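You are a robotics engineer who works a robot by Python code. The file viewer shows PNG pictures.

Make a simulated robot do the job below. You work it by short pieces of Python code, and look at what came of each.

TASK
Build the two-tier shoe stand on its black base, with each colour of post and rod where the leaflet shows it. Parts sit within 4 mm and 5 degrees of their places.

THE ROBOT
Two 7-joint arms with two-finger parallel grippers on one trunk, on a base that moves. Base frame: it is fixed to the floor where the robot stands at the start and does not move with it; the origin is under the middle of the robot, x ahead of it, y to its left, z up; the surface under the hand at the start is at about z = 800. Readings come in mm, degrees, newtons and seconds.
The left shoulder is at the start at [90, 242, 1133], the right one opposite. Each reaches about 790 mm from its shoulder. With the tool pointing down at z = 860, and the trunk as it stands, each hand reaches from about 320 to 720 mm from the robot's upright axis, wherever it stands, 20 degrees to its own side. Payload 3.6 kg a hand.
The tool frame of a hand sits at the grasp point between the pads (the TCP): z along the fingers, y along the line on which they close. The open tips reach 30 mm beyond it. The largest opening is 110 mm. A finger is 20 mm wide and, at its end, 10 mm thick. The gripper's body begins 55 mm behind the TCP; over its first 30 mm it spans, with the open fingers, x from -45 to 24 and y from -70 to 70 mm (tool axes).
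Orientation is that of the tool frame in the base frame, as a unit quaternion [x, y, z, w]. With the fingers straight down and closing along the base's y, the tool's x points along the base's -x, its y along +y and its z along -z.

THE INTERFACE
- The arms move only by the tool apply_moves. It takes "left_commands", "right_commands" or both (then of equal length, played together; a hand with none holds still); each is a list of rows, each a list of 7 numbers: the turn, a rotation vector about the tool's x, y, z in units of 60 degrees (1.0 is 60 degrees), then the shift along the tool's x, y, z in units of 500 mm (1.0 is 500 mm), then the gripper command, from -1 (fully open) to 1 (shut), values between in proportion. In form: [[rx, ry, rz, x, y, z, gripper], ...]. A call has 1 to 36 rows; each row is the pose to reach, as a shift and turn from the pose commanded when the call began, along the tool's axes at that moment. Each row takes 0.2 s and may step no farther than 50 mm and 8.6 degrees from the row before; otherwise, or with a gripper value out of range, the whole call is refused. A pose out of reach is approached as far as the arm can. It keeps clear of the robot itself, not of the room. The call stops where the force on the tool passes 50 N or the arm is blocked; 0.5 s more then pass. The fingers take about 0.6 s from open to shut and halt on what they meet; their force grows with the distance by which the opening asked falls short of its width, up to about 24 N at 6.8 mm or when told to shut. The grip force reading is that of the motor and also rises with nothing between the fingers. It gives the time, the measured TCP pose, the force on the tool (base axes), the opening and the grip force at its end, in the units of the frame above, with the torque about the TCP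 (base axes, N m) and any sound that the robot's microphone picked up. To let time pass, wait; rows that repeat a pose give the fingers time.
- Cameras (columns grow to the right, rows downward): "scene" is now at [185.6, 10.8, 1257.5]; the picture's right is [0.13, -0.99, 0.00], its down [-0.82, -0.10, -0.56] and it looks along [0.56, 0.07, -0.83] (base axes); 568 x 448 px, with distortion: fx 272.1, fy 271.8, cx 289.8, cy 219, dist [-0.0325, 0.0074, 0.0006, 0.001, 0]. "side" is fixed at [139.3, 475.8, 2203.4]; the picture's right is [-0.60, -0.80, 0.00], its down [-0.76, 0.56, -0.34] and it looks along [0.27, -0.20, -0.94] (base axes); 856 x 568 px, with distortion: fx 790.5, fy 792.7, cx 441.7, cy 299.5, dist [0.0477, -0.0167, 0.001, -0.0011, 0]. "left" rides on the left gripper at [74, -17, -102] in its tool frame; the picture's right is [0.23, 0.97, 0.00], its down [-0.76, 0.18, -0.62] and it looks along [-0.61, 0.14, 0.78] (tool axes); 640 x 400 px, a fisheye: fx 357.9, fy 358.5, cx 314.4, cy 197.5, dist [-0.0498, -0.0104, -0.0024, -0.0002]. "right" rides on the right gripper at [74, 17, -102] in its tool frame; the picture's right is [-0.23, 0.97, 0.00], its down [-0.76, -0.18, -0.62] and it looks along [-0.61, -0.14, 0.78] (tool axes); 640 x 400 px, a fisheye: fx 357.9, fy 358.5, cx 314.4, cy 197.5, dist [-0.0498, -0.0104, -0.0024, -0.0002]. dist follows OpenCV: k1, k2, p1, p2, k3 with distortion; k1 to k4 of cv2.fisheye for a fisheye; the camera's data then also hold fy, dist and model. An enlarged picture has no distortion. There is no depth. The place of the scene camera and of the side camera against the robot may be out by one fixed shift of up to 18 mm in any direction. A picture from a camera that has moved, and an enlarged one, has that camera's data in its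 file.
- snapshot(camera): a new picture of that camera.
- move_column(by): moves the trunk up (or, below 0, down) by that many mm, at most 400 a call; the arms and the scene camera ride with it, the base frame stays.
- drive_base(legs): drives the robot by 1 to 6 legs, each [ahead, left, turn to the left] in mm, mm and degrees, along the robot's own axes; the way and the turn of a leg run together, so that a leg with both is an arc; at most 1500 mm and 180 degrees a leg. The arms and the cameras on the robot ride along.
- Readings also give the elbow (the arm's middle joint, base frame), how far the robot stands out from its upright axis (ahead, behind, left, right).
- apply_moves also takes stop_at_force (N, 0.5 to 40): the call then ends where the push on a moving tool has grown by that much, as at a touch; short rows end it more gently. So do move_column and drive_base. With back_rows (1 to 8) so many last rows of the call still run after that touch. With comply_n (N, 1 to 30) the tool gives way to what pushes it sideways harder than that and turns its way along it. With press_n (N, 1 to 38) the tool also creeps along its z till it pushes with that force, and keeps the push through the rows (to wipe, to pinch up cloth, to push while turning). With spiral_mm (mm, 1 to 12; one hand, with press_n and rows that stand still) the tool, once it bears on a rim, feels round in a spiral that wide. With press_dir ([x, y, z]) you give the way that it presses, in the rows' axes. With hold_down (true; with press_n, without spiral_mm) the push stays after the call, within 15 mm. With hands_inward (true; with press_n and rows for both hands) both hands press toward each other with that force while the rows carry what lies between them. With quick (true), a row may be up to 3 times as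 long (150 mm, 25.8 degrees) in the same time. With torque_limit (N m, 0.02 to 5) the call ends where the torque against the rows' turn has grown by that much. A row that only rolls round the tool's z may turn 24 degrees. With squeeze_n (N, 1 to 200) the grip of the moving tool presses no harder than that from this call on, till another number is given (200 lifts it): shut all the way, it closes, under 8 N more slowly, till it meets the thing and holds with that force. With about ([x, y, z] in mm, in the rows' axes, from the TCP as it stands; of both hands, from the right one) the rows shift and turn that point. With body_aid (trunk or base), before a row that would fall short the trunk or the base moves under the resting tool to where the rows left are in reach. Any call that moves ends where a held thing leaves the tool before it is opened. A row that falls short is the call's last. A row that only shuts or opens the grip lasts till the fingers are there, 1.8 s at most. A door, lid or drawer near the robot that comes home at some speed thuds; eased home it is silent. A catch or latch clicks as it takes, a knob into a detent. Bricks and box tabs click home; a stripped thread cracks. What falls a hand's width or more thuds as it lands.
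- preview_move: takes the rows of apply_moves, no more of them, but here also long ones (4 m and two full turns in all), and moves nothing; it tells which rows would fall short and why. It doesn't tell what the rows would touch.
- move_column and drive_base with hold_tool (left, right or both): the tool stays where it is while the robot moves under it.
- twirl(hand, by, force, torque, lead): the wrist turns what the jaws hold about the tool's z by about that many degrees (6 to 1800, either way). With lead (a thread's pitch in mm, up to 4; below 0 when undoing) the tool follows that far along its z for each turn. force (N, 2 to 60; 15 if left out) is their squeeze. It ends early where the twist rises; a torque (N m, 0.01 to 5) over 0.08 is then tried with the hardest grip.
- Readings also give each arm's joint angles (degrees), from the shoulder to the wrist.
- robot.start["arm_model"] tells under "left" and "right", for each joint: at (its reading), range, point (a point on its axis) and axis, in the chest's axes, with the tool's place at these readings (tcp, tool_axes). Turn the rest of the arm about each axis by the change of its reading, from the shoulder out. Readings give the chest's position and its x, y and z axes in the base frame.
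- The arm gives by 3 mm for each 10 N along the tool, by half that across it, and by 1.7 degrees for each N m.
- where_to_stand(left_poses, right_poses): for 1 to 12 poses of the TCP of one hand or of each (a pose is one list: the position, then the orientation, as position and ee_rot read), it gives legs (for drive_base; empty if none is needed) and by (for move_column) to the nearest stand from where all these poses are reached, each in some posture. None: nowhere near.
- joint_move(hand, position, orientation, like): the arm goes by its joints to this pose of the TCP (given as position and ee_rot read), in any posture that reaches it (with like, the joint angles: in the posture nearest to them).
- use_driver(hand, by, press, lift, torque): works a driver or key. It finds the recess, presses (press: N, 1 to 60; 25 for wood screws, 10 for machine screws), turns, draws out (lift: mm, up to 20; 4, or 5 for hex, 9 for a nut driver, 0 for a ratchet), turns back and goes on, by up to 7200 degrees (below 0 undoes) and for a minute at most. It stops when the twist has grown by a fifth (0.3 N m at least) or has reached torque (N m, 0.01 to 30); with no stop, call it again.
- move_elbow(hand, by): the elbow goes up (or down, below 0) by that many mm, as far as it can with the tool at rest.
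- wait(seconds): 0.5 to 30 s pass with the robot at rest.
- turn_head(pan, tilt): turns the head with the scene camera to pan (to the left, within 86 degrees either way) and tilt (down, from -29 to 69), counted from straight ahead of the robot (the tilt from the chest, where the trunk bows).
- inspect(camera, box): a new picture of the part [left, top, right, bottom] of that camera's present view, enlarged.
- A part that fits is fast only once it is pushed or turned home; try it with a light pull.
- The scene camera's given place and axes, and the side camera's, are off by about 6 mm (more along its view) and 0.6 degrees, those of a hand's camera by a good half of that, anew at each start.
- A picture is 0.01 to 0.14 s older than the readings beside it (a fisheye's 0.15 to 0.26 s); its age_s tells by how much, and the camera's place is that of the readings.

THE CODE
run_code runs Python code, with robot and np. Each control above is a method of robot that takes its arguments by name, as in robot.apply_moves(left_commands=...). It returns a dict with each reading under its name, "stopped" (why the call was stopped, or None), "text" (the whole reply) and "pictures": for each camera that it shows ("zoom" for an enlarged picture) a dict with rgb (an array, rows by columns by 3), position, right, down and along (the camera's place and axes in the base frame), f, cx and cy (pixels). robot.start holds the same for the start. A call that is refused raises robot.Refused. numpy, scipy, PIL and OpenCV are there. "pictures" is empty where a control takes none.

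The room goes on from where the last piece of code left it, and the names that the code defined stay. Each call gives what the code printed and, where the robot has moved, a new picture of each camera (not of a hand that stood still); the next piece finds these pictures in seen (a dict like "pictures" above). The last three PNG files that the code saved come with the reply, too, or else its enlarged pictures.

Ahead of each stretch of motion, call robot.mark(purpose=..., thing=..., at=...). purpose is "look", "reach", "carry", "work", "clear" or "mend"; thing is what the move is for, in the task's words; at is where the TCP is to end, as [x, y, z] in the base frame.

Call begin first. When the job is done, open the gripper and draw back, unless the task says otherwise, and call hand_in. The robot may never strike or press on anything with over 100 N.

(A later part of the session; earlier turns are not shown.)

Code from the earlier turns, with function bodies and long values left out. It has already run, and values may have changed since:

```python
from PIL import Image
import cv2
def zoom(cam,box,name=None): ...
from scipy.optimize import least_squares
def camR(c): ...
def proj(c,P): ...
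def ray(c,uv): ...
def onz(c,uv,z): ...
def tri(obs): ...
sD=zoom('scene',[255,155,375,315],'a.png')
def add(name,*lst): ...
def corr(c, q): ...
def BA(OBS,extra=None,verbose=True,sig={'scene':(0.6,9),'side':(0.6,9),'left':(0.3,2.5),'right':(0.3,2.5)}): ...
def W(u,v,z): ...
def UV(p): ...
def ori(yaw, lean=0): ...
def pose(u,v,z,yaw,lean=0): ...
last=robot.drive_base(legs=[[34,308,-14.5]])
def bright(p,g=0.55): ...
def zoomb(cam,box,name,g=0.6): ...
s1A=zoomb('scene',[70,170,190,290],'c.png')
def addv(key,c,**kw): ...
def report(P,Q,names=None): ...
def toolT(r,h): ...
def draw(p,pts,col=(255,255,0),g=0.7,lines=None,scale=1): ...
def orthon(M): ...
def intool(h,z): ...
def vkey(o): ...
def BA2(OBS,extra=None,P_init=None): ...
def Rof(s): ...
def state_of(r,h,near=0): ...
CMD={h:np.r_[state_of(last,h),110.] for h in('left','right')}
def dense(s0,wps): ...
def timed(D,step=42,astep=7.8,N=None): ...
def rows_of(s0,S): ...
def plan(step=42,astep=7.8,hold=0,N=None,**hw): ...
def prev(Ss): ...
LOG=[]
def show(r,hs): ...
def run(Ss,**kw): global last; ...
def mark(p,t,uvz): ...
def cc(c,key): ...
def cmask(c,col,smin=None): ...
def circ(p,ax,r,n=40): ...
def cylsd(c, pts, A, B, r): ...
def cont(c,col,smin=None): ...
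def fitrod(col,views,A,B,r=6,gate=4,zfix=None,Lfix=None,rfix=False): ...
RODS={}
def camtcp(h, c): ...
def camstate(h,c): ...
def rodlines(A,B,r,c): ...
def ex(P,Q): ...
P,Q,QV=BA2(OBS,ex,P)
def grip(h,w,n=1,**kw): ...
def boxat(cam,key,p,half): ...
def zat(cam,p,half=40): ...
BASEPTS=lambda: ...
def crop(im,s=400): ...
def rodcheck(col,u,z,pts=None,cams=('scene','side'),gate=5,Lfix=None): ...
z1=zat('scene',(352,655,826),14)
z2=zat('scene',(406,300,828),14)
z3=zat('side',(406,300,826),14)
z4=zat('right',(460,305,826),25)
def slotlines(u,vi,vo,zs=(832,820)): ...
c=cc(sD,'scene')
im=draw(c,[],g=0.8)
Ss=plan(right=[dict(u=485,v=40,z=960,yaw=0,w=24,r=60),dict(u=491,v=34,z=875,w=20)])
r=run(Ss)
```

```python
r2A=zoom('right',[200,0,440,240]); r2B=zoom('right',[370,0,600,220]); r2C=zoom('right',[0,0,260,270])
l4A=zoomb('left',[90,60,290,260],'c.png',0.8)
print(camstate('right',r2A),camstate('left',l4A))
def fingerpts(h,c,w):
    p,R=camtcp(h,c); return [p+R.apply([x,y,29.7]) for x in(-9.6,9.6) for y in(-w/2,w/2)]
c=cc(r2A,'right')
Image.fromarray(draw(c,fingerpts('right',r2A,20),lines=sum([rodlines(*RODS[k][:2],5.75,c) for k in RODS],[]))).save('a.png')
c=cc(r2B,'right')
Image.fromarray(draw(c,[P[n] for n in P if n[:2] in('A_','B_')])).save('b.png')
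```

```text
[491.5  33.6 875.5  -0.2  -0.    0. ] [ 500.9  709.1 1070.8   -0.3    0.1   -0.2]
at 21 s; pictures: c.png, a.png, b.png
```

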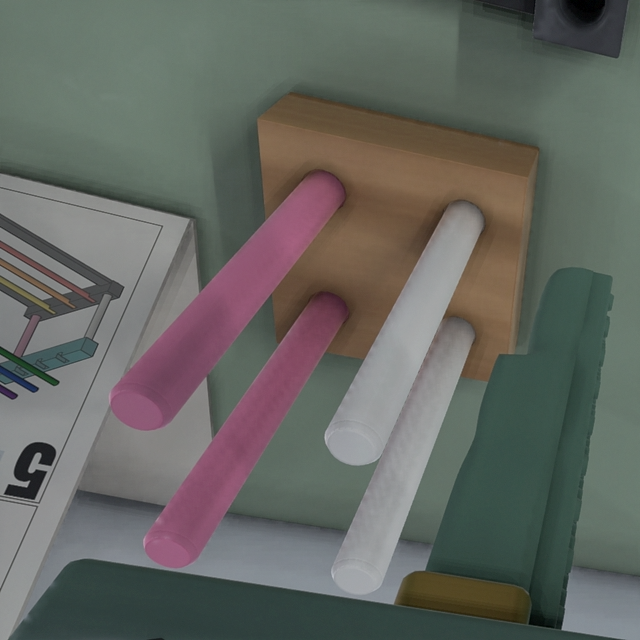

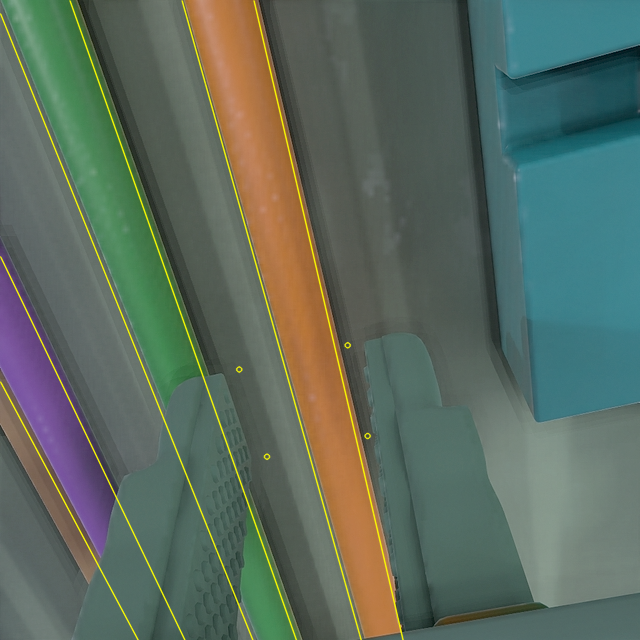

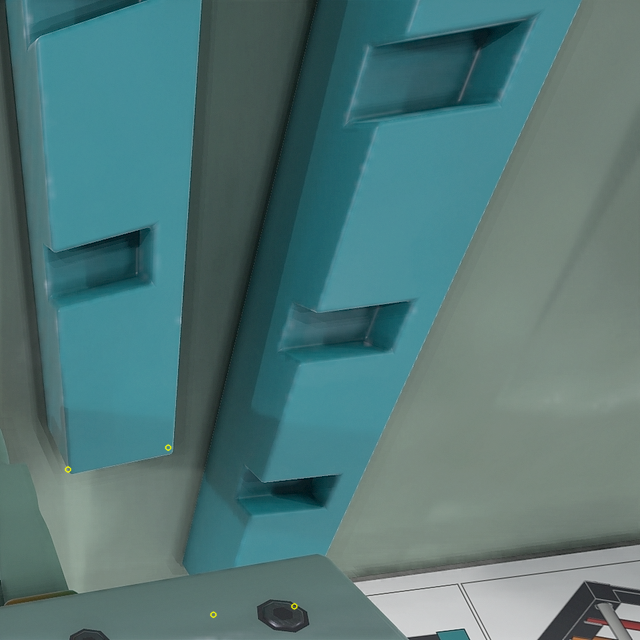

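```python
addv('left',l4A,pinknear=(137,409),pinkfar=(169,550),whitenear=(352,445),whitefar=(356,578),H_nr=(257,119),H_nl=(529,177),H_nr_b=(291,93),H_nl_b=(539,150),cBLi=(533,38),cBLo=(620,58))
addv('right',r2B,B_fr=(68,474),B_fl=(173,454))
CMD['right'][:4]=[491,33.7,875.2,-0.1]
Ss=plan(step=8,right=[dict(v=34.4,z=862,yaw=0,r=8),dict(z=842.5)])
r=run(Ss,stop_at_force=4)
assert not r['stopped']
r=grip('right',0)
# leaflet corners
for nm,a,b in (('TL',(270,122),None),):
    pass
def carry_rod(u,v,z,zc,yaw=-89.9):
    return plan(right=[dict(z=zc-15,r=30),dict(u=400,v=CMD['right'][1]+15,z=zc,yaw=-6,r=50),dict(u=u-10,v=v-30,z=max(zc,z+15),yaw=-82,r=25),dict(u=u,v=v,z=z,yaw=yaw)])
Ss=carry_rod(405.2,481.6,868,900)
for s in Ss['right']:
    p=W(*s[:3]);R=Rof(s); print(s[:4],'far',UV(p+R.apply([-192,0,23])),'near',UV(p+R.apply([192,0,23])))
r=prev(Ss)
```

```text
right meas [490.6  33.5 842.9   0.3   0.1  -0.1] cmd [491.   34.4 842.5   0.    0.    0.   20. ] w 21.2 gf 0.2 F [-0.4 -0.2 -0.6] T [0.03, 0.02, -0.02] q [104.9, 51.4, -113.4, 103.2, -116.1, 82.3, -152.0]
t 23.2 stopped None ["right joints allow a turn about the tool's z of: [350.0, -20.0]"]
right meas [491.   33.5 842.8   0.3   0.1  -0.1] cmd [491.   34.4 842.5   0.    0.    0.    0. ] w 10.9 gf 23.5 F [0.  0.2 1.5] T [-0.04, -0.06, -0.04] q [104.9, 51.3, -113.3, 103.1, -116.1, 82.3, -152.1]
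t 23.7 stopped None ["right joints allow a turn about the tool's z of: [350.0, -20.0]"]
[491.   34.4 857.6   0. ] far [683.   34.4 834.6] near [299.   34.4 834.6]
[478.4  36.5 884.5  -0.8] far [670.4  33.7 861.5] near [286.4  39.3 861.5]
[439.8  43.1 893.4  -3.4] far [631.5  31.6 870.4] near [248.2  54.5 870.4]
[407.8  65.  898.7  -8.7] far [597.6  36.1 875.7] near [218.   94.  875.7]
[399.4 103.1 900.  -16.1] far [583.8  49.7 877. ] near [214.9 156.5 877. ]
[398.9 142.7 900.  -23.6] far [574.8  65.7 877. ] near [223.  219.7 877. ]
[398.4 182.3 900.  -31.1] far [562.8  83.1 877. ] near [234.  281.6 877. ]
[397.9 222.  900.  -38.6] far [548.  102.2 877. ] near [247.9 341.8 877. ]
[397.5 261.6 900.  -46.1] far [530.6 123.3 877. ] near [264.3 399.9 877. ]
[397.  301.2 900.  -53.6] far [511.  146.7 877. ] near [283.  455.7 877. ]
[396.5 340.8 900.  -61.1] far [489.4 172.8 877. ] near [303.6 508.9 877. ]
[396.  380.5 900.  -68.6] far [466.2 201.8 877. ] near [325.9 559.2 877. ]
[395.6 420.1 900.  -76. ] far [441.9 233.8 877. ] near [349.3 606.4 877. ]
[397.7 456.8 892.1 -83.5] far [419.3 266.  869.1] near [376.1 647.6 869.1]
[403.  474.9 875.2 -88.1] far [409.2 283.  852.2] near [396.7 666.8 852.2]
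[405.2 481.6 868.  -89.9] far [405.5 289.6 845. ] near [404.9 673.6 845. ]
{'right': 16} every row is in reach
at 24 s; pictures: scene, right, side
```

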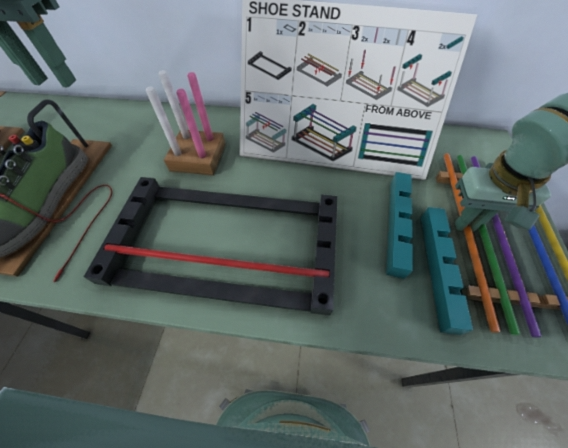

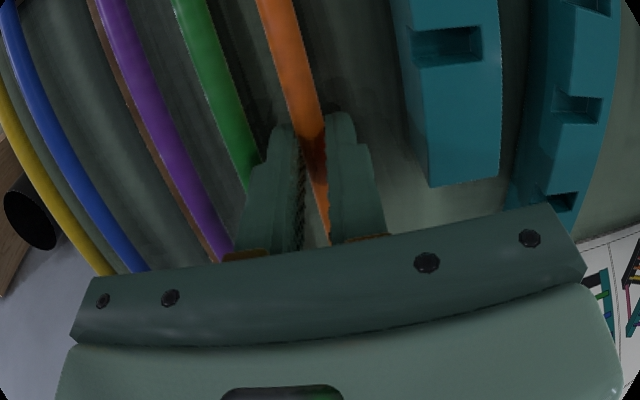

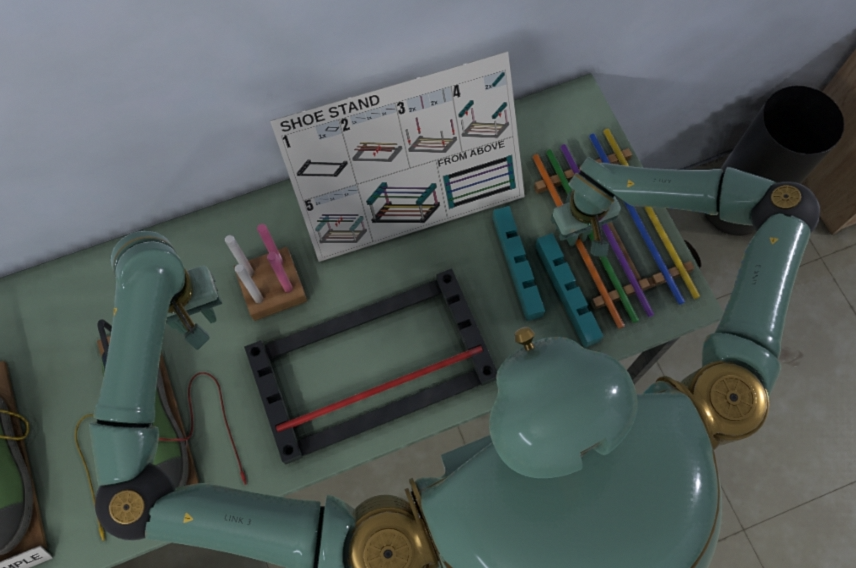

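```python
def carry_rod(u,v,z,zc,yaw=-89.9):
    return plan(right=[dict(z=zc-15,r=30),dict(u=420,v=CMD['right'][1]+15,z=zc,yaw=-6,r=50),dict(u=u,v=v-30,z=max(zc,z+15),yaw=-82,r=25),dict(u=u,v=v,z=z,yaw=yaw)])
Ss=carry_rod(405.2,481.6,868,900)
r=prev(Ss); assert 'every row' in r['text']
mark('carry','orange rod',(405.2,481.6,850))
r=run(Ss)
A,B=rodcheck('orange',405,844,gate=6)
```

```text
{'right': 16} every row is in reach
right meas [405.6 480.6 869.  -90.1  -0.2   0.3] cmd [405.2 481.6 868.  -89.9   0.    0.    0. ] w 10.9 gf 23.3 F [-0.6 -0.2  0.1] T [-0.01, -0.01, 0.03] q [93.1, -19.0, -95.8, 68.4, -127.3, 101.6, -33.3]
t 27.5 stopped None ["right joints allow a turn about the tool's z of: [220.0, -140.0]"]
orange A [406.5 676.1 839.1] B [406.4 292.1 840.7] mid [406.5 484.1 839.9] L 384.0 r 5.46 res [0.28, 0.17, 0.22, 0.21]
orange A [406.6 676.  839. ] B [406.4 291.7 840.7] mid [406.5 483.9 839.8] L 384.4 r 5.59 res [0.29, 0.2, 0.11, 0.1]
at 27 s; pictures: scene, right, side, a.png
```

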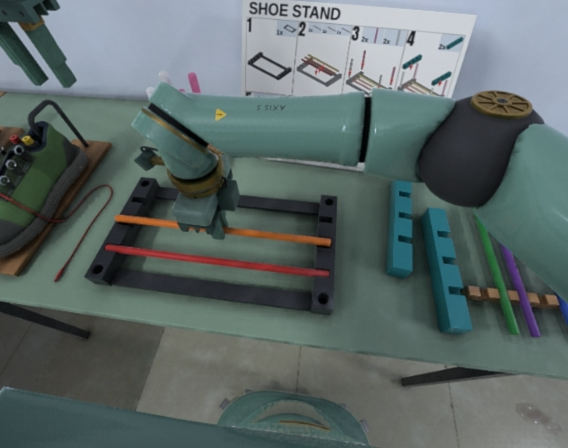

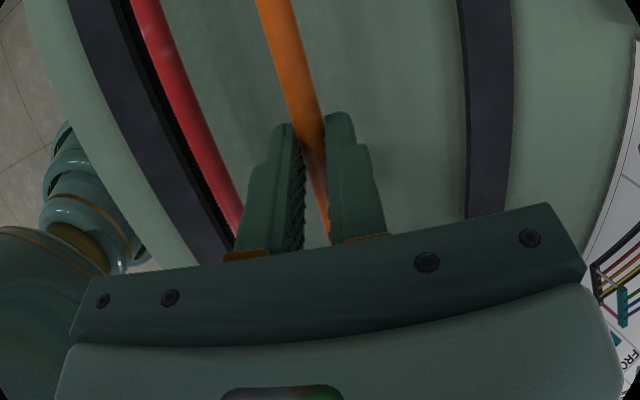

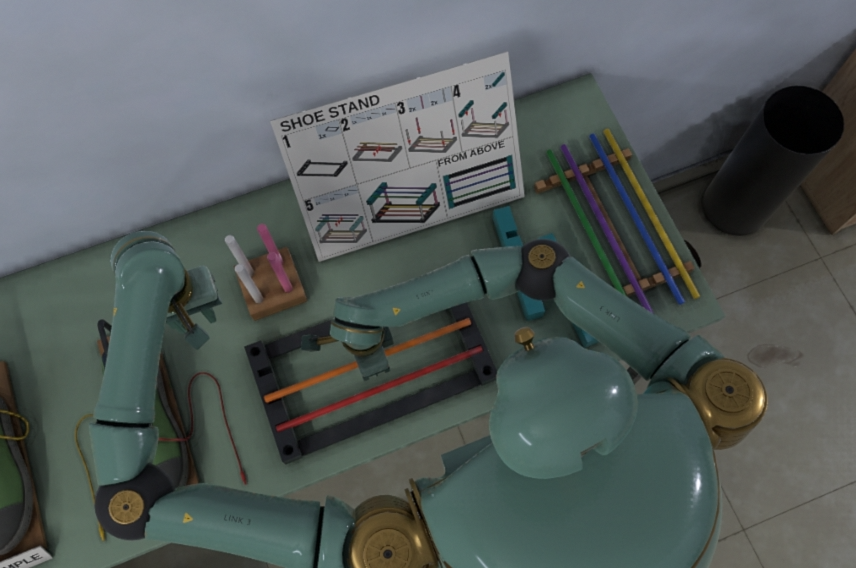

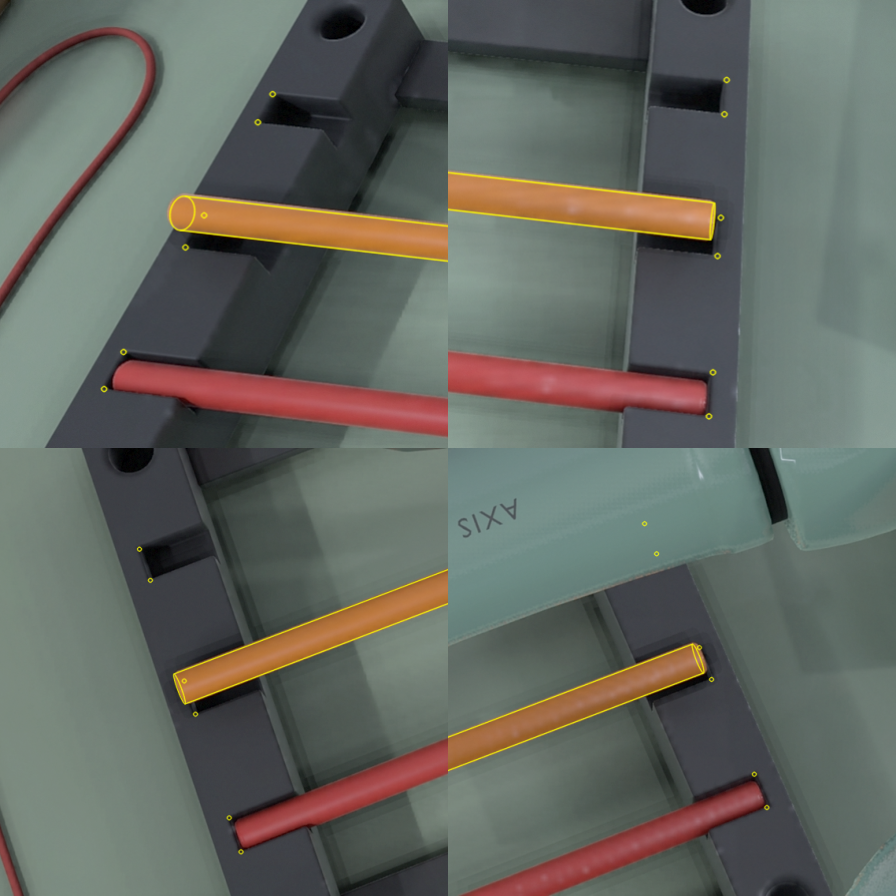

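```python
def seat_rod(h,A,B,At,Bt,extra=5):
    m=(A+B)/2; mt=(np.array(At)+np.array(Bt))/2
    dy=np.degrees(((A[0]-B[0])-(At[0]-Bt[0]))/384.5); d=mt-m
    print('corr',d,dy)
    Ss=plan(step=4,**{h:[dict(du=d[0],dv=d[1],dyaw=dy,dz=-0.5,r=1),dict(dz=d[2]-extra)]})
    return run(Ss,stop_at_force=6)
r=seat_rod('right',A,B,(404.2,674.3,826.4),(406.5,289.7,826.4))
A,B=rodcheck('orange',405,826,gate=6)
```

```text
corr [ -1.2  -1.9 -13.4] 0.3614713478992706
right meas [402.4 480.5 854.8 -89.4  -0.1  -0.3] cmd [402.4 480.5 854.8 -89.4  -0.1  -0.3   0. ] w 10.9 gf 24.2 F [ 0.5 -0.1 -1. ] T [0.0, 0.0, 0.02] q [91.6, -18.8, -97.1, 68.6, -128.0, 99.9, -32.8]
t 29.6 stopped stopped in row 8 (right hand): the force on the tool changed by as much as was asked; the commanded pose now lies on the row's line, as far along as the tool got ["right joints allow a turn about the tool's z of: [220.0, -140.0]", "stopped in row 8 (right hand): the force on the tool changed by as much as was asked; the commanded pose now lies on the row's line, as far along as the tool got"]
orange A [404.7 674.1 825.9] B [407.2 290.4 826.6] mid [406.  482.3 826.3] L 383.8 r 5.36 res [0.16, 0.25, 0.3, 0.27]
orange A [404.7 674.1 825.8] B [407.3 290.1 826.5] mid [406.  482.1 826.2] L 384.0 r 5.50 res [0.19, 0.15, 0.17, 0.12]
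at 30 s; pictures: scene, right, side, a.png
```

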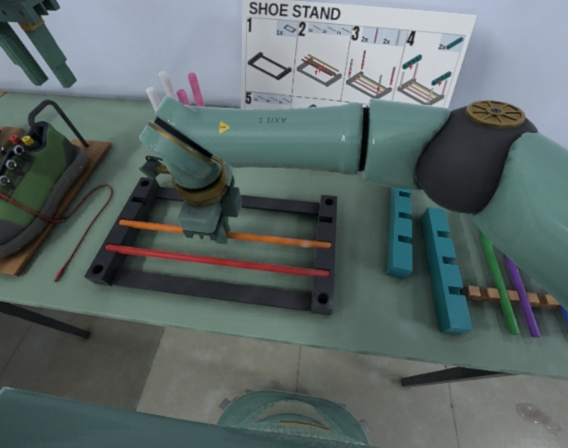

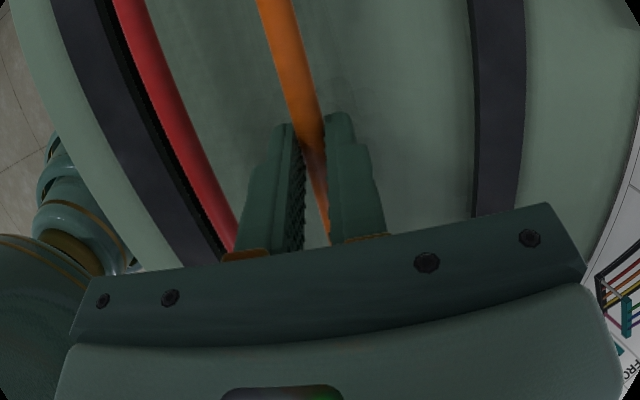

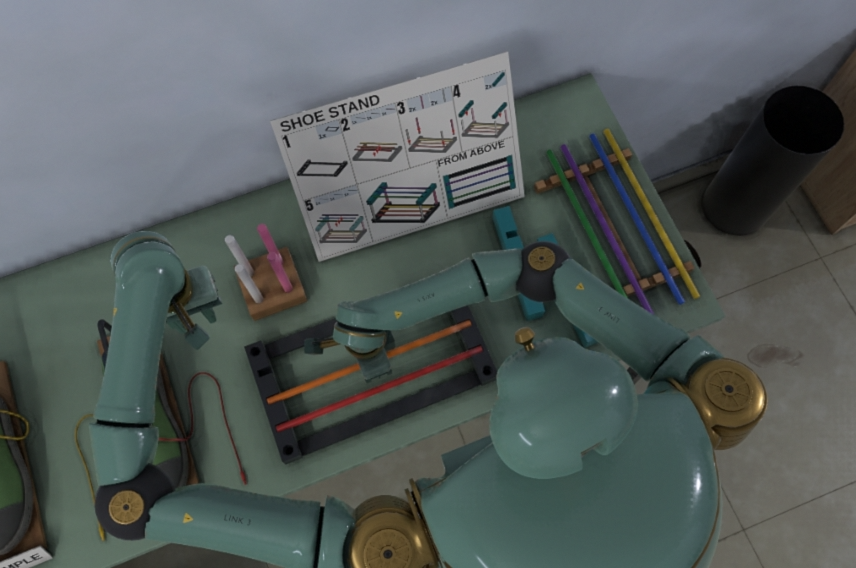

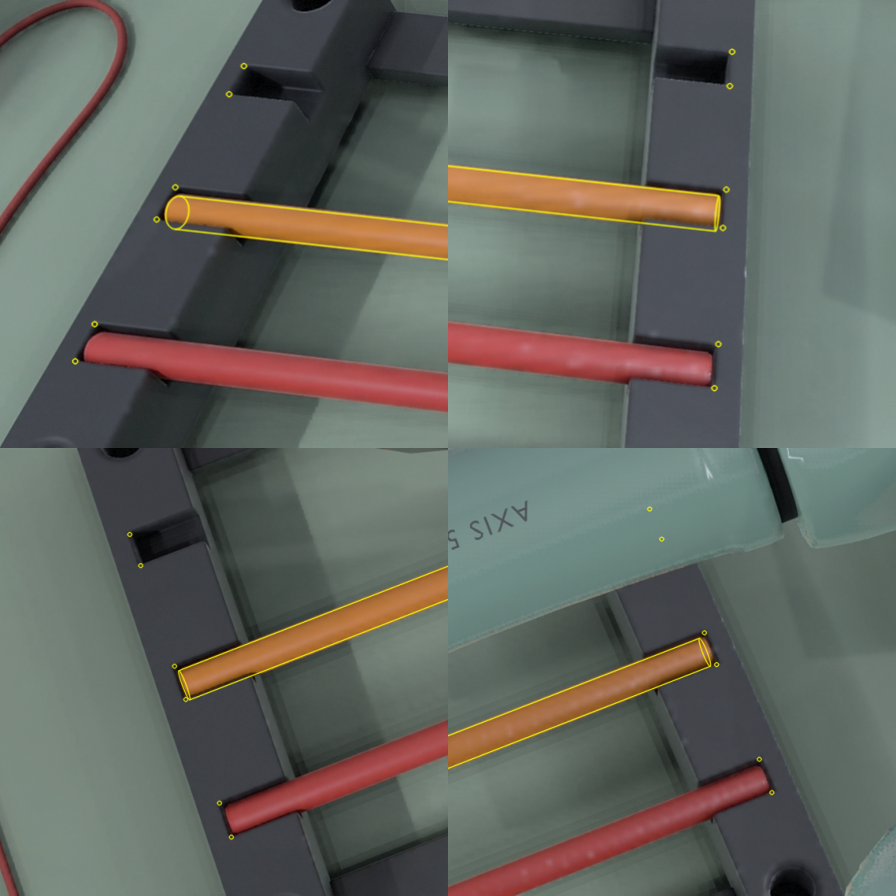

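```python
def run(Ss,**kw):
    global last
    r=robot.apply_moves(**{h+'_commands':rows_of(CMD[h],S) for h,S in Ss.items()},**kw); last=r
    for h,S in Ss.items():
        m=state_of(r,h,S[-1][3])
        if 'press_n' in kw or 'comply_n' in kw: CMD[h]=np.r_[m,S[-1][6]]
        elif r['stopped']:
            A_=np.r_[[CMD[h]],S]; D=np.concatenate([A_[i]+(A_[i+1]-A_[i])*np.linspace(0,1,30)[:,None] for i in range(len(S))])
            CMD[h]=D[np.argmin(np.linalg.norm(D[:,:3]-m[:3],axis=1))].copy(); CMD[h][6]=S[-1][6]
        else: CMD[h]=S[-1].copy()
    LOG.append((r['clock'],{h:(CMD[h].copy(),state_of(r,h,CMD[h][3])) for h in Ss}))
    show(r,Ss.keys()); return r
def inhand(h,col,box=[230,0,430,200]):
    z=zoom(h,box); c=corr(intool(h,z),Q[h]); p=cont(c,col); p=p[p[:,1]<0.5*z['rgb'].shape[0]]
    def f(x): return cylsd(c,p,np.array([10,x[0],x[1]]),np.array([75,x[0]+65*x[2],x[1]]),5.65)
    s=least_squares(f,[0,24,0],loss='soft_l1',f_scale=0.3); print('in hand y,z,slope',np.round(s.x,3).tolist(),np.median(np.abs(s.fun)))
inhand('right','orange')
CMD['right']=np.array([403.6,480.0,854.6,-89.5,0,0,0])
mark('clear','orange rod',(403.6,480,915))
r=grip('right',26)
Ss=plan(right=[dict(z=915,r=40),dict(u=475,v=-90,z=925,yaw=-8,r=45),dict(u=490,v=-122,z=875,yaw=0,w=20)])
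r=prev(Ss); assert 'every row' in r['text']
mark('reach','yellow rod',(490,-122,840))
r=run(Ss)
r3A=zoom('right',[200,0,440,240]); c=cc(r3A,'right'); print(camstate('right',r3A))
Image.fromarray(draw(c,fingerpts('right',r3A,20),lines=sum([rodlines(*RODS[k][:2],5.75,c) for k in RODS],[]))).save('a.png')
```

```text
in hand y,z,slope [-0.2, 23.743, 0.002] 0.03155310175915487
right meas [403.4 479.1 852.9 -89.4  -0.1  -0.1] cmd [403.6 480.  854.6 -89.5   0.    0.   26. ] w 25.9 gf 0.0 F [0. 0. 0.] T [0.01, -0.02, -0.01] q [91.6, -18.8, -97.2, 68.6, -128.0, 99.8, -32.7]
t 30.1 stopped None ["right joints allow a turn about the tool's z of: [220.0, -140.0]"]
{'right': 19} right hand would fall short: row 18, 19 (row 18: joint 3, 7 at its end (1 is at the shoulder); short by 11.0 mm and 1.0 degrees; another posture of the arm reaches the last pose; with body_aid the robot looks for a place from which the rows are in reach)
Traceback (most recent call last):
  File "code35", line 23, in <module>
    r=prev(Ss); assert 'every row' in r['text']
                       ^^^^^^^^^^^^^^^^^^^^^^^^
AssertionError
at 30 s; pictures: scene, right, side, 122_zoom.png
```

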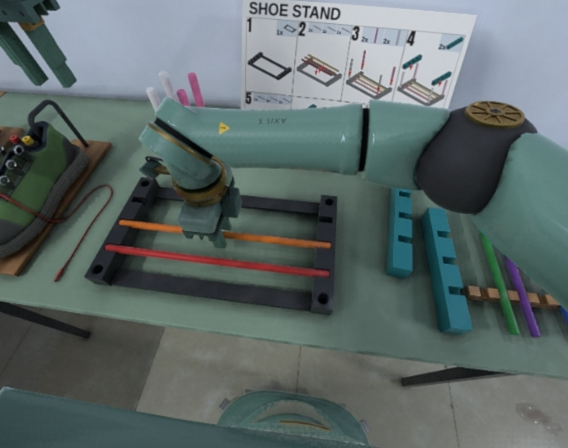

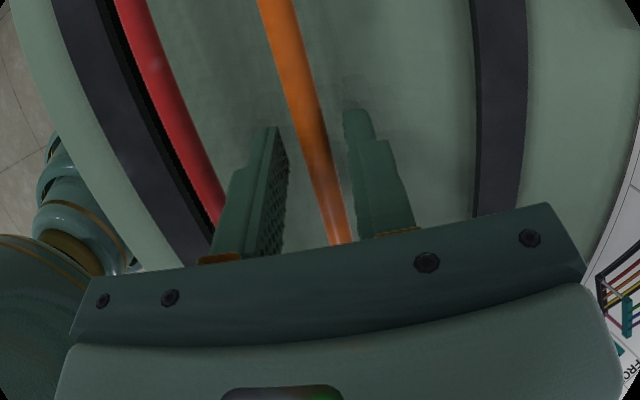

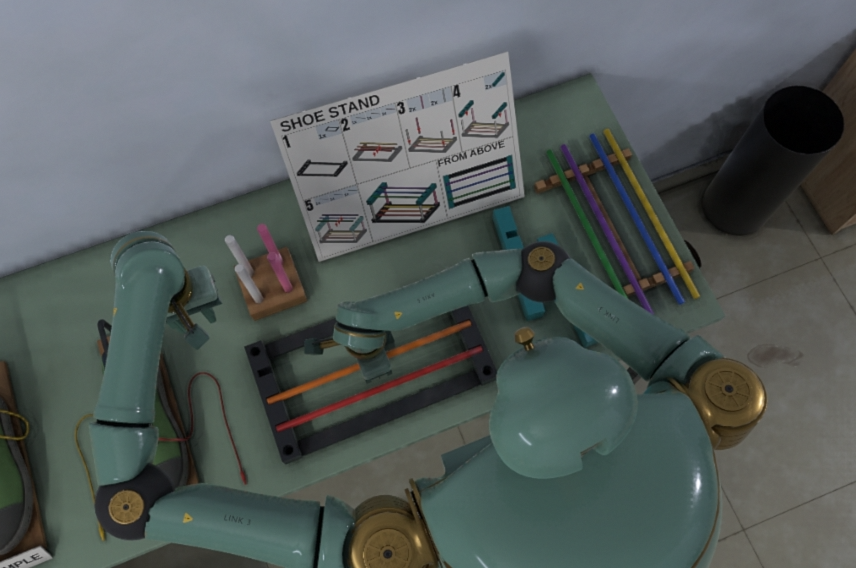

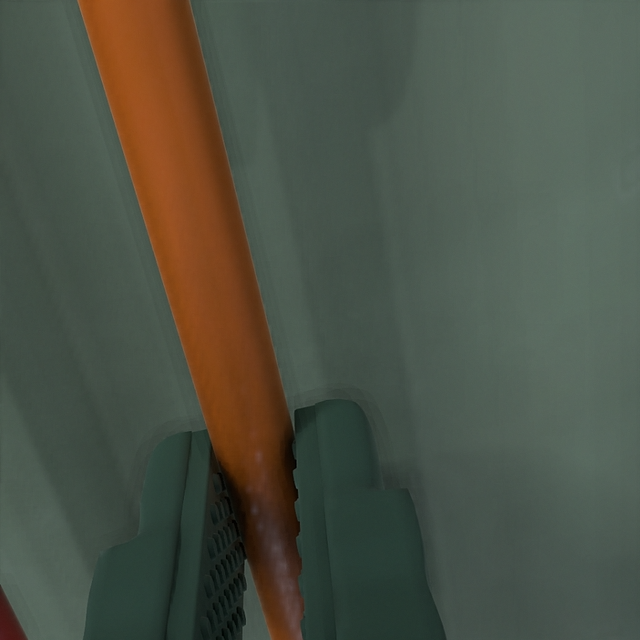

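```python
Ss=plan(right=[dict(z=915,r=40),dict(u=475,v=-90,z=925,yaw=-172,r=45),dict(u=490,v=-122,z=875,yaw=-180,w=20)])
r=prev(Ss); assert 'every row' in r['text']
mark('reach','yellow rod',(490,-122,840))
r=run(Ss)
r3A=zoom('right',[200,0,440,240]); c=cc(r3A,'right'); print(camstate('right',r3A))
Image.fromarray(draw(c,fingerpts('right',r3A,20),lines=sum([rodlines(*RODS[k][:2],5.75,c) for k in RODS],[]))).save('a.png')
```

```text
{'right': 19} every row is in reach
right meas [ 490.  -123.   874.5 -180.1   -0.2   -0.3] cmd [ 490. -122.  875. -180.    0.    0.   20.] w 19.8 gf 0.1 F [-0.5  0.4 -0.5] T [-0.01, 0.02, 0.02] q [89.1, 69.5, -86.6, 94.0, -125.3, 99.3, -5.6]
t 34.7 stopped None ["right joints allow a turn about the tool's z of: [180.0, -170.0]"]
[ 490.  -124.   875.  -180.1   -0.1   -0.1]
at 35 s; pictures: scene, right, side, a.png
```

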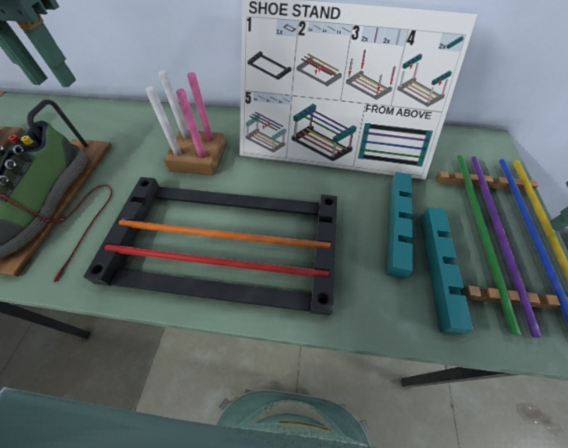

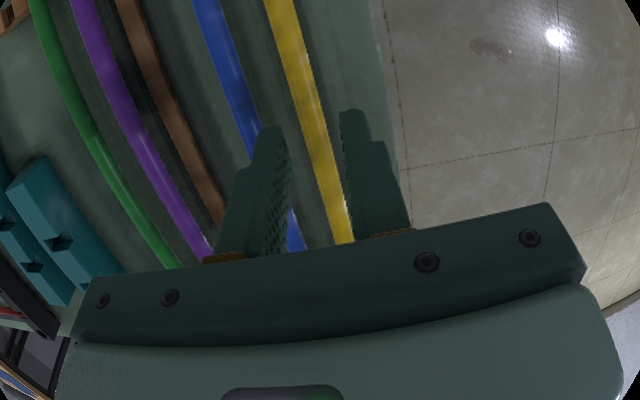

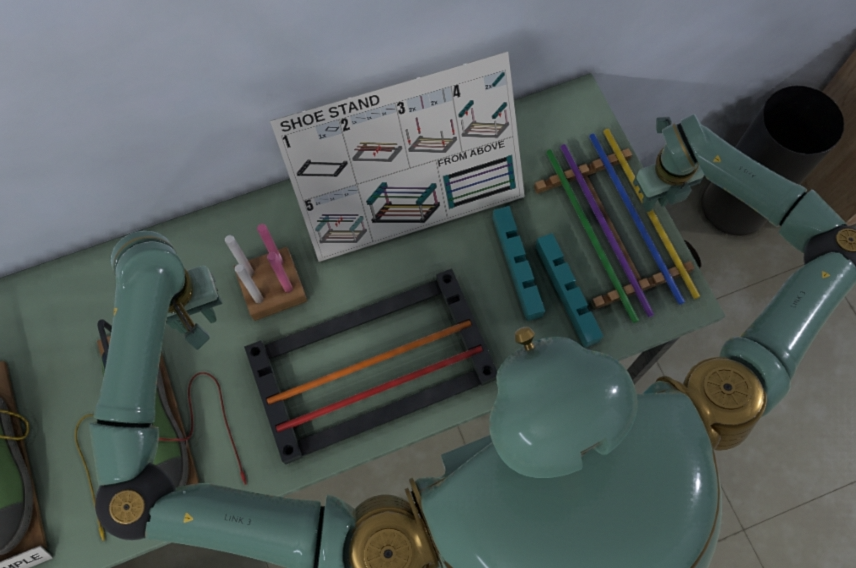

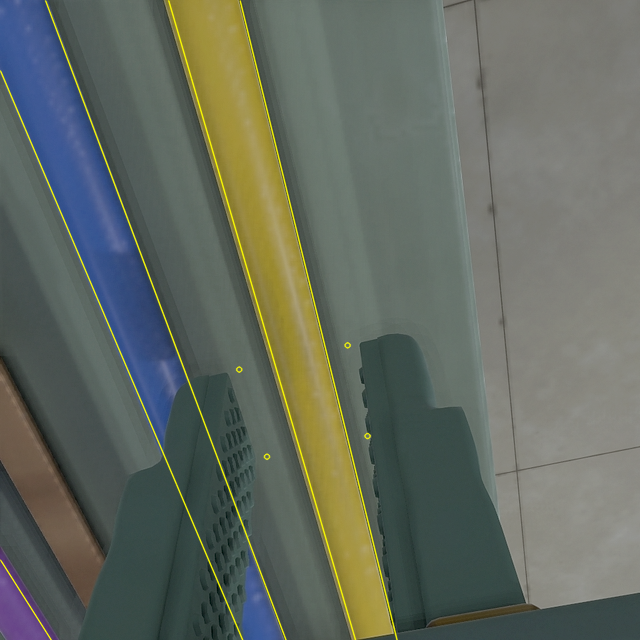

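```python
Ss=plan(step=8,right=[dict(dv=2.2,z=862,r=8),dict(z=841.5)])
r=run(Ss,stop_at_force=4)
assert not r['stopped']
r=grip('right',0)
assert 9<r['right_grip_width']<13
def carry_rod2(u,v,z,zc,yaw=-89.6,um=420,v1=None,y1=-125):
    v0=CMD['right'][1]
    return plan(right=[dict(z=zc-15,r=30),dict(u=um,v=v0+25,z=zc,yaw=-174,r=50),dict(u=um,v=v1 or 200,yaw=y1,r=60),dict(u=u,v=v-30,z=max(zc,z+15),yaw=-93,r=25),dict(u=u,v=v,z=z,yaw=yaw)])
Ss=carry_rod2(456,481.5,869,900)
for s in Ss['right']:
    p=W(*s[:3]);R=Rof(s); print(s[:4],'a',UV(p+R.apply([-192,0,23])),'b',UV(p+R.apply([192,0,23])))
r=prev(Ss)
```

```text
right meas [ 490.5 -120.5  841.5 -180.1   -0.2   -0.3] cmd [ 490.  -119.8  841.5 -180.     0.     0.    20. ] w 19.8 gf 0.1 F [ 0.1 -0.2 -0.4] T [-0.01, -0.01, -0.02] q [84.7, 68.2, -86.6, 92.4, -124.9, 93.8, -3.2]
t 37.4 stopped None ["right joints allow a turn about the tool's z of: [180.0, -170.0]"]
right meas [ 490.2 -120.4  841.5 -180.1   -0.2   -0.3] cmd [ 490.  -119.8  841.5 -180.     0.     0.     0. ] w 11.2 gf 24.5 F [1.6 0.7 0.4] T [0.01, -0.01, 0.01] q [84.7, 68.3, -86.6, 92.5, -124.9, 93.8, -3.2]
t 38.0 stopped None ["right joints allow a turn about the tool's z of: [180.0, -170.0]"]
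[ 490.  -119.8  856.7 -180. ] a [ 298.  -119.8  833.7] b [ 682.  -119.8  833.7]
[ 478.8 -115.8  884.5 -179. ] a [ 286.9 -119.   861.5] b [ 670.8 -112.6  861.5]
[ 443.  -101.2  895.1 -175.7] a [ 251.5 -115.7  872.1] b [634.4 -86.6 872.1]
[ 422.3  -67.8  899.5 -169.6] a [ 233.4 -102.5  876.5] b [611.1 -33.  876.5]
[ 420.   -27.4  900.  -162.8] a [236.6 -84.2 877. ] b [603.4  29.3 877. ]
[ 420.    13.1  900.  -156.1] a [244.5 -64.8 877. ] b [595.5  90.9 877. ]
[ 420.    53.6  900.  -149.3] a [254.8 -44.3 877. ] b [585.2 151.5 877. ]
[ 420.    94.1  900.  -142.6] a [267.5 -22.5 877. ] b [572.5 210.7 877. ]
[ 420.   134.6  900.  -135.9] a [282.2   0.9 877. ] b [557.8 268.3 877. ]
[ 420.7  175.1  900.  -129.3] a [299.   26.6 877. ] b [542.4 323.6 877. ]
[ 423.4  215.5  900.  -123.3] a [317.9  55.1 877. ] b [528.9 375.9 877. ]
[ 428.   255.8  900.  -117.9] a [338.1  86.1 877. ] b [517.9 425.4 877. ]
[ 433.7  295.9  900.  -112.8] a [359.3 118.9 877. ] b [508.1 472.9 877. ]
[ 439.5  336.   900.  -107.7] a [381.1 153.  877. ] b [497.8 518.9 877. ]
[ 445.2  376.1  900.  -102.6] a [403.3 188.7 877. ] b [487.1 563.4 877. ]
[450.9 416.2 900.  -97.5] a [425.9 225.8 877. ] b [476.  606.5 877. ]
[455.6 455.3 893.2 -92.6] a [446.8 263.5 870.2] b [464.3 647.1 870.2]
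[456.  474.5 876.3 -90.4] a [454.7 282.5 853.3] b [457.3 666.5 853.3]
[456.  481.5 869.  -89.6] a [457.3 289.5 846. ] b [454.7 673.5 846. ]
{'right': 19} every row is in reach
at 38 s; pictures: scene, right, side
```

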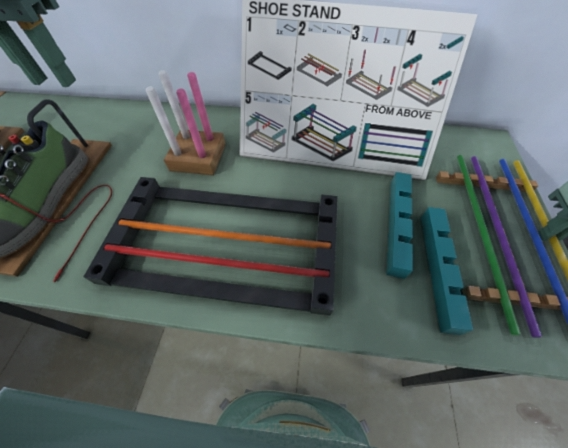

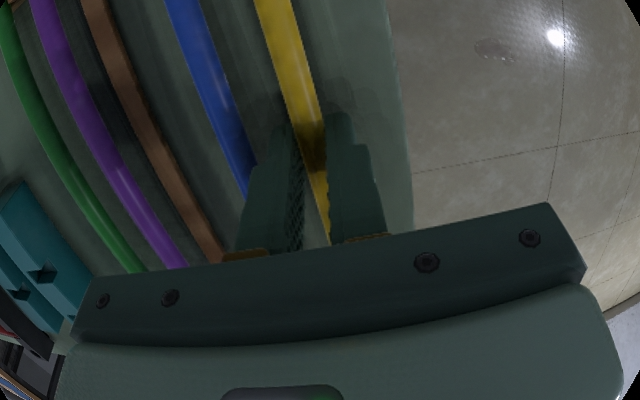

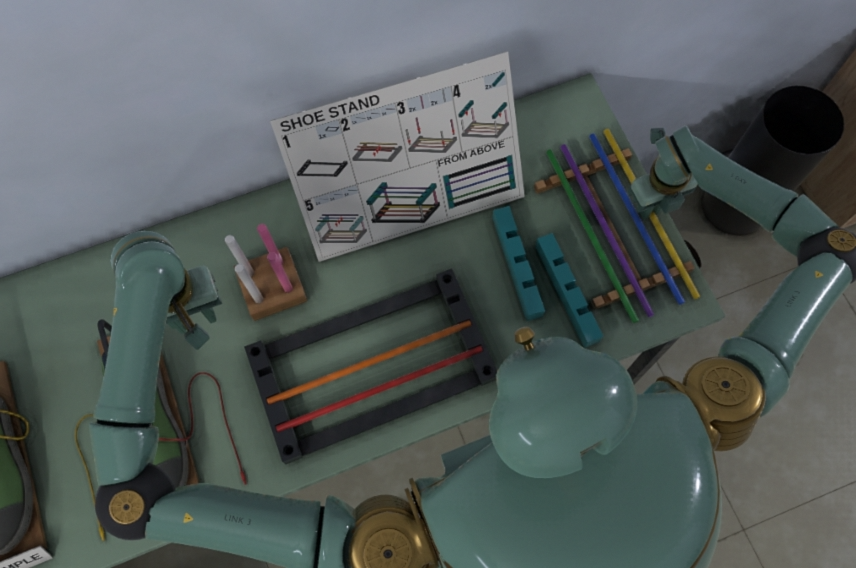

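```python
mark('carry','yellow rod',(456,481.5,853))
r=run(Ss)
A,B=rodcheck('yellow',457,842,gate=6)
```

```text
right meas [455.1 480.9 869.  -89.6  -0.2   0.1] cmd [456.  481.5 869.  -89.6   0.    0.    0. ] w 11.2 gf 23.9 F [ 0.7  0.8 -0.7] T [-0.01, 0.02, 0.02] q [94.9, -21.9, -97.5, 54.4, -122.2, 99.3, -44.0]
t 42.3 stopped None ["right joints allow a turn about the tool's z of: [230.0, -130.0]"]
yellow A [455.3 675.2 842. ] B [458.9 289.8 842.5] mid [457.1 482.5 842.2] L 385.4 r 6.06 res [0.16, 0.15, 0.13, 0.13]
yellow A [455.3 675.2 842. ] B [458.9 289.8 842.5] mid [457.1 482.5 842.2] L 385.4 r 6.06 res [0.16, 0.15, 0.13, 0.13]
at 42 s; pictures: scene, right, side, a.png
```

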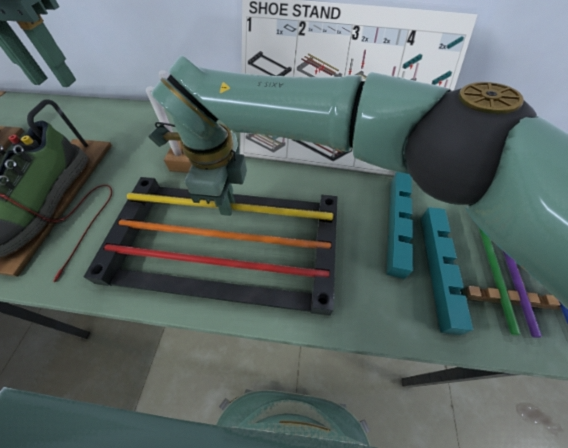

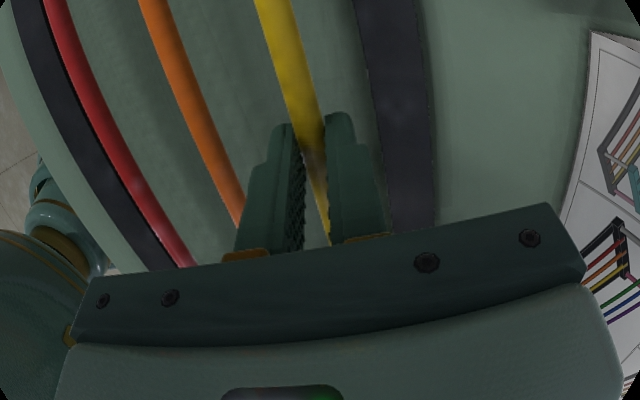

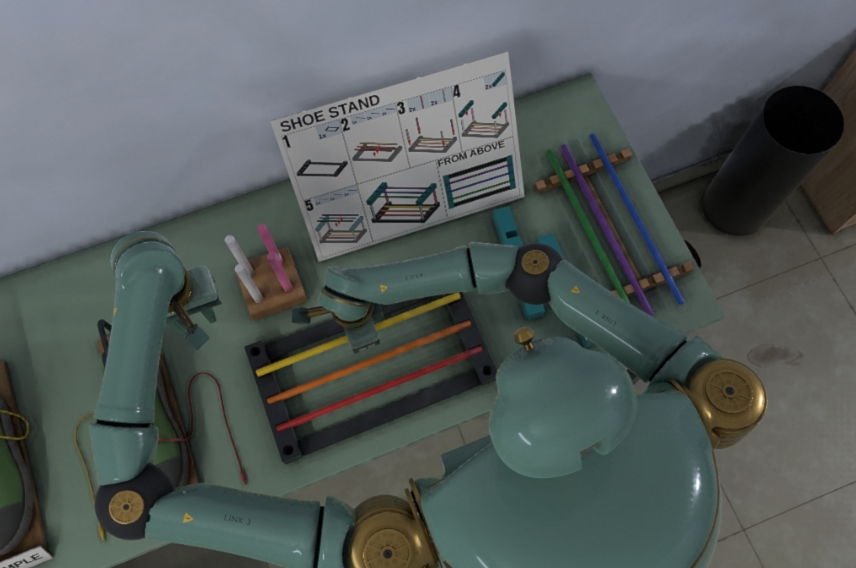

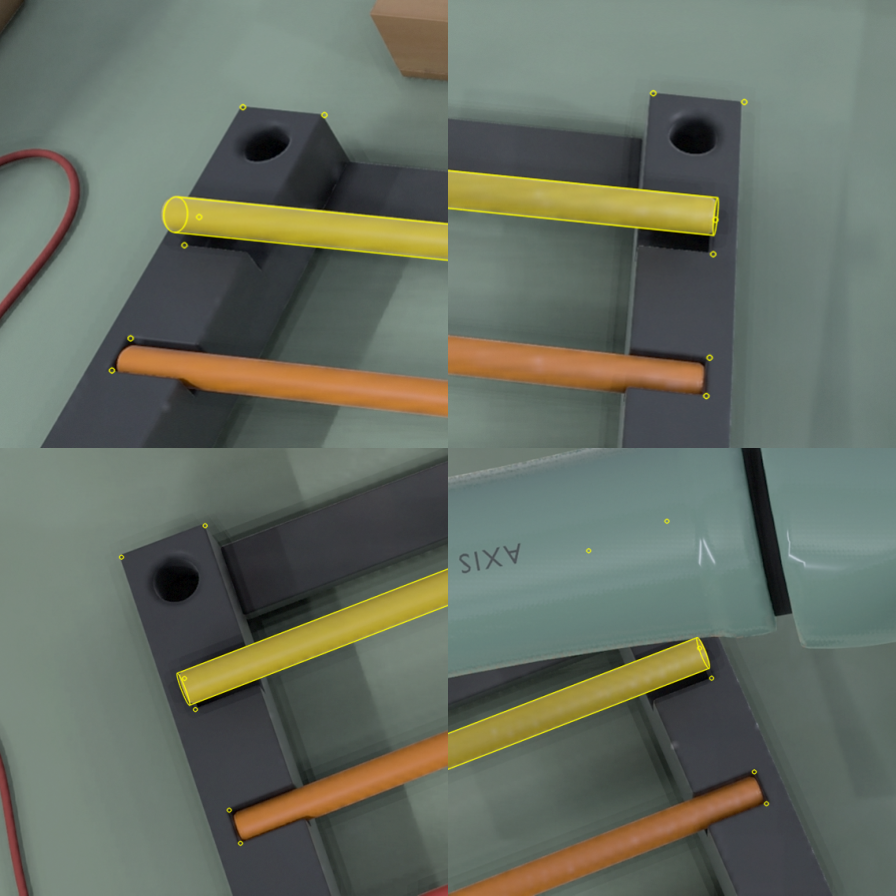

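```python
r=seat_rod('right',A,B,(456.5,674.5,826.4),(459.2,290.1,826.4))
A,B=rodcheck('yellow',457,826,gate=6)
```

```text
corr [  0.8  -0.2 -15.8] -0.13869892633698017
right meas [455.3 479.3 852.4 -89.7  -0.2   0.1] cmd [456.8 481.3 852.4 -89.7   0.    0.    0. ] w 11.2 gf 23.4 F [-0.3 -0.7 -0.3] T [0.02, 0.01, 0.0] q [91.8, -22.3, -96.8, 52.6, -125.3, 98.9, -44.8]
t 44.4 stopped stopped in row 8 (right hand): the force on the tool changed by as much as was asked; the commanded pose now lies on the row's line, as far along as the tool got ["right joints allow a turn about the tool's z of: [230.0, -130.0]", "stopped in row 8 (right hand): the force on the tool changed by as much as was asked; the commanded pose now lies on the row's line, as far along as the tool got"]
yellow A [457.2 674.8 826.4] B [458.9 290.5 827.6] mid [458.  482.7 827. ] L 384.3 r 6.01 res [0.22, 0.16, 0.11, 0.11]
yellow A [457.2 674.9 826.2] B [458.9 290.5 827.5] mid [458.1 482.7 826.9] L 384.4 r 6.03 res [0.21, 0.13, 0.1, 0.11]
at 44 s; pictures: scene, right, side, a.png
```

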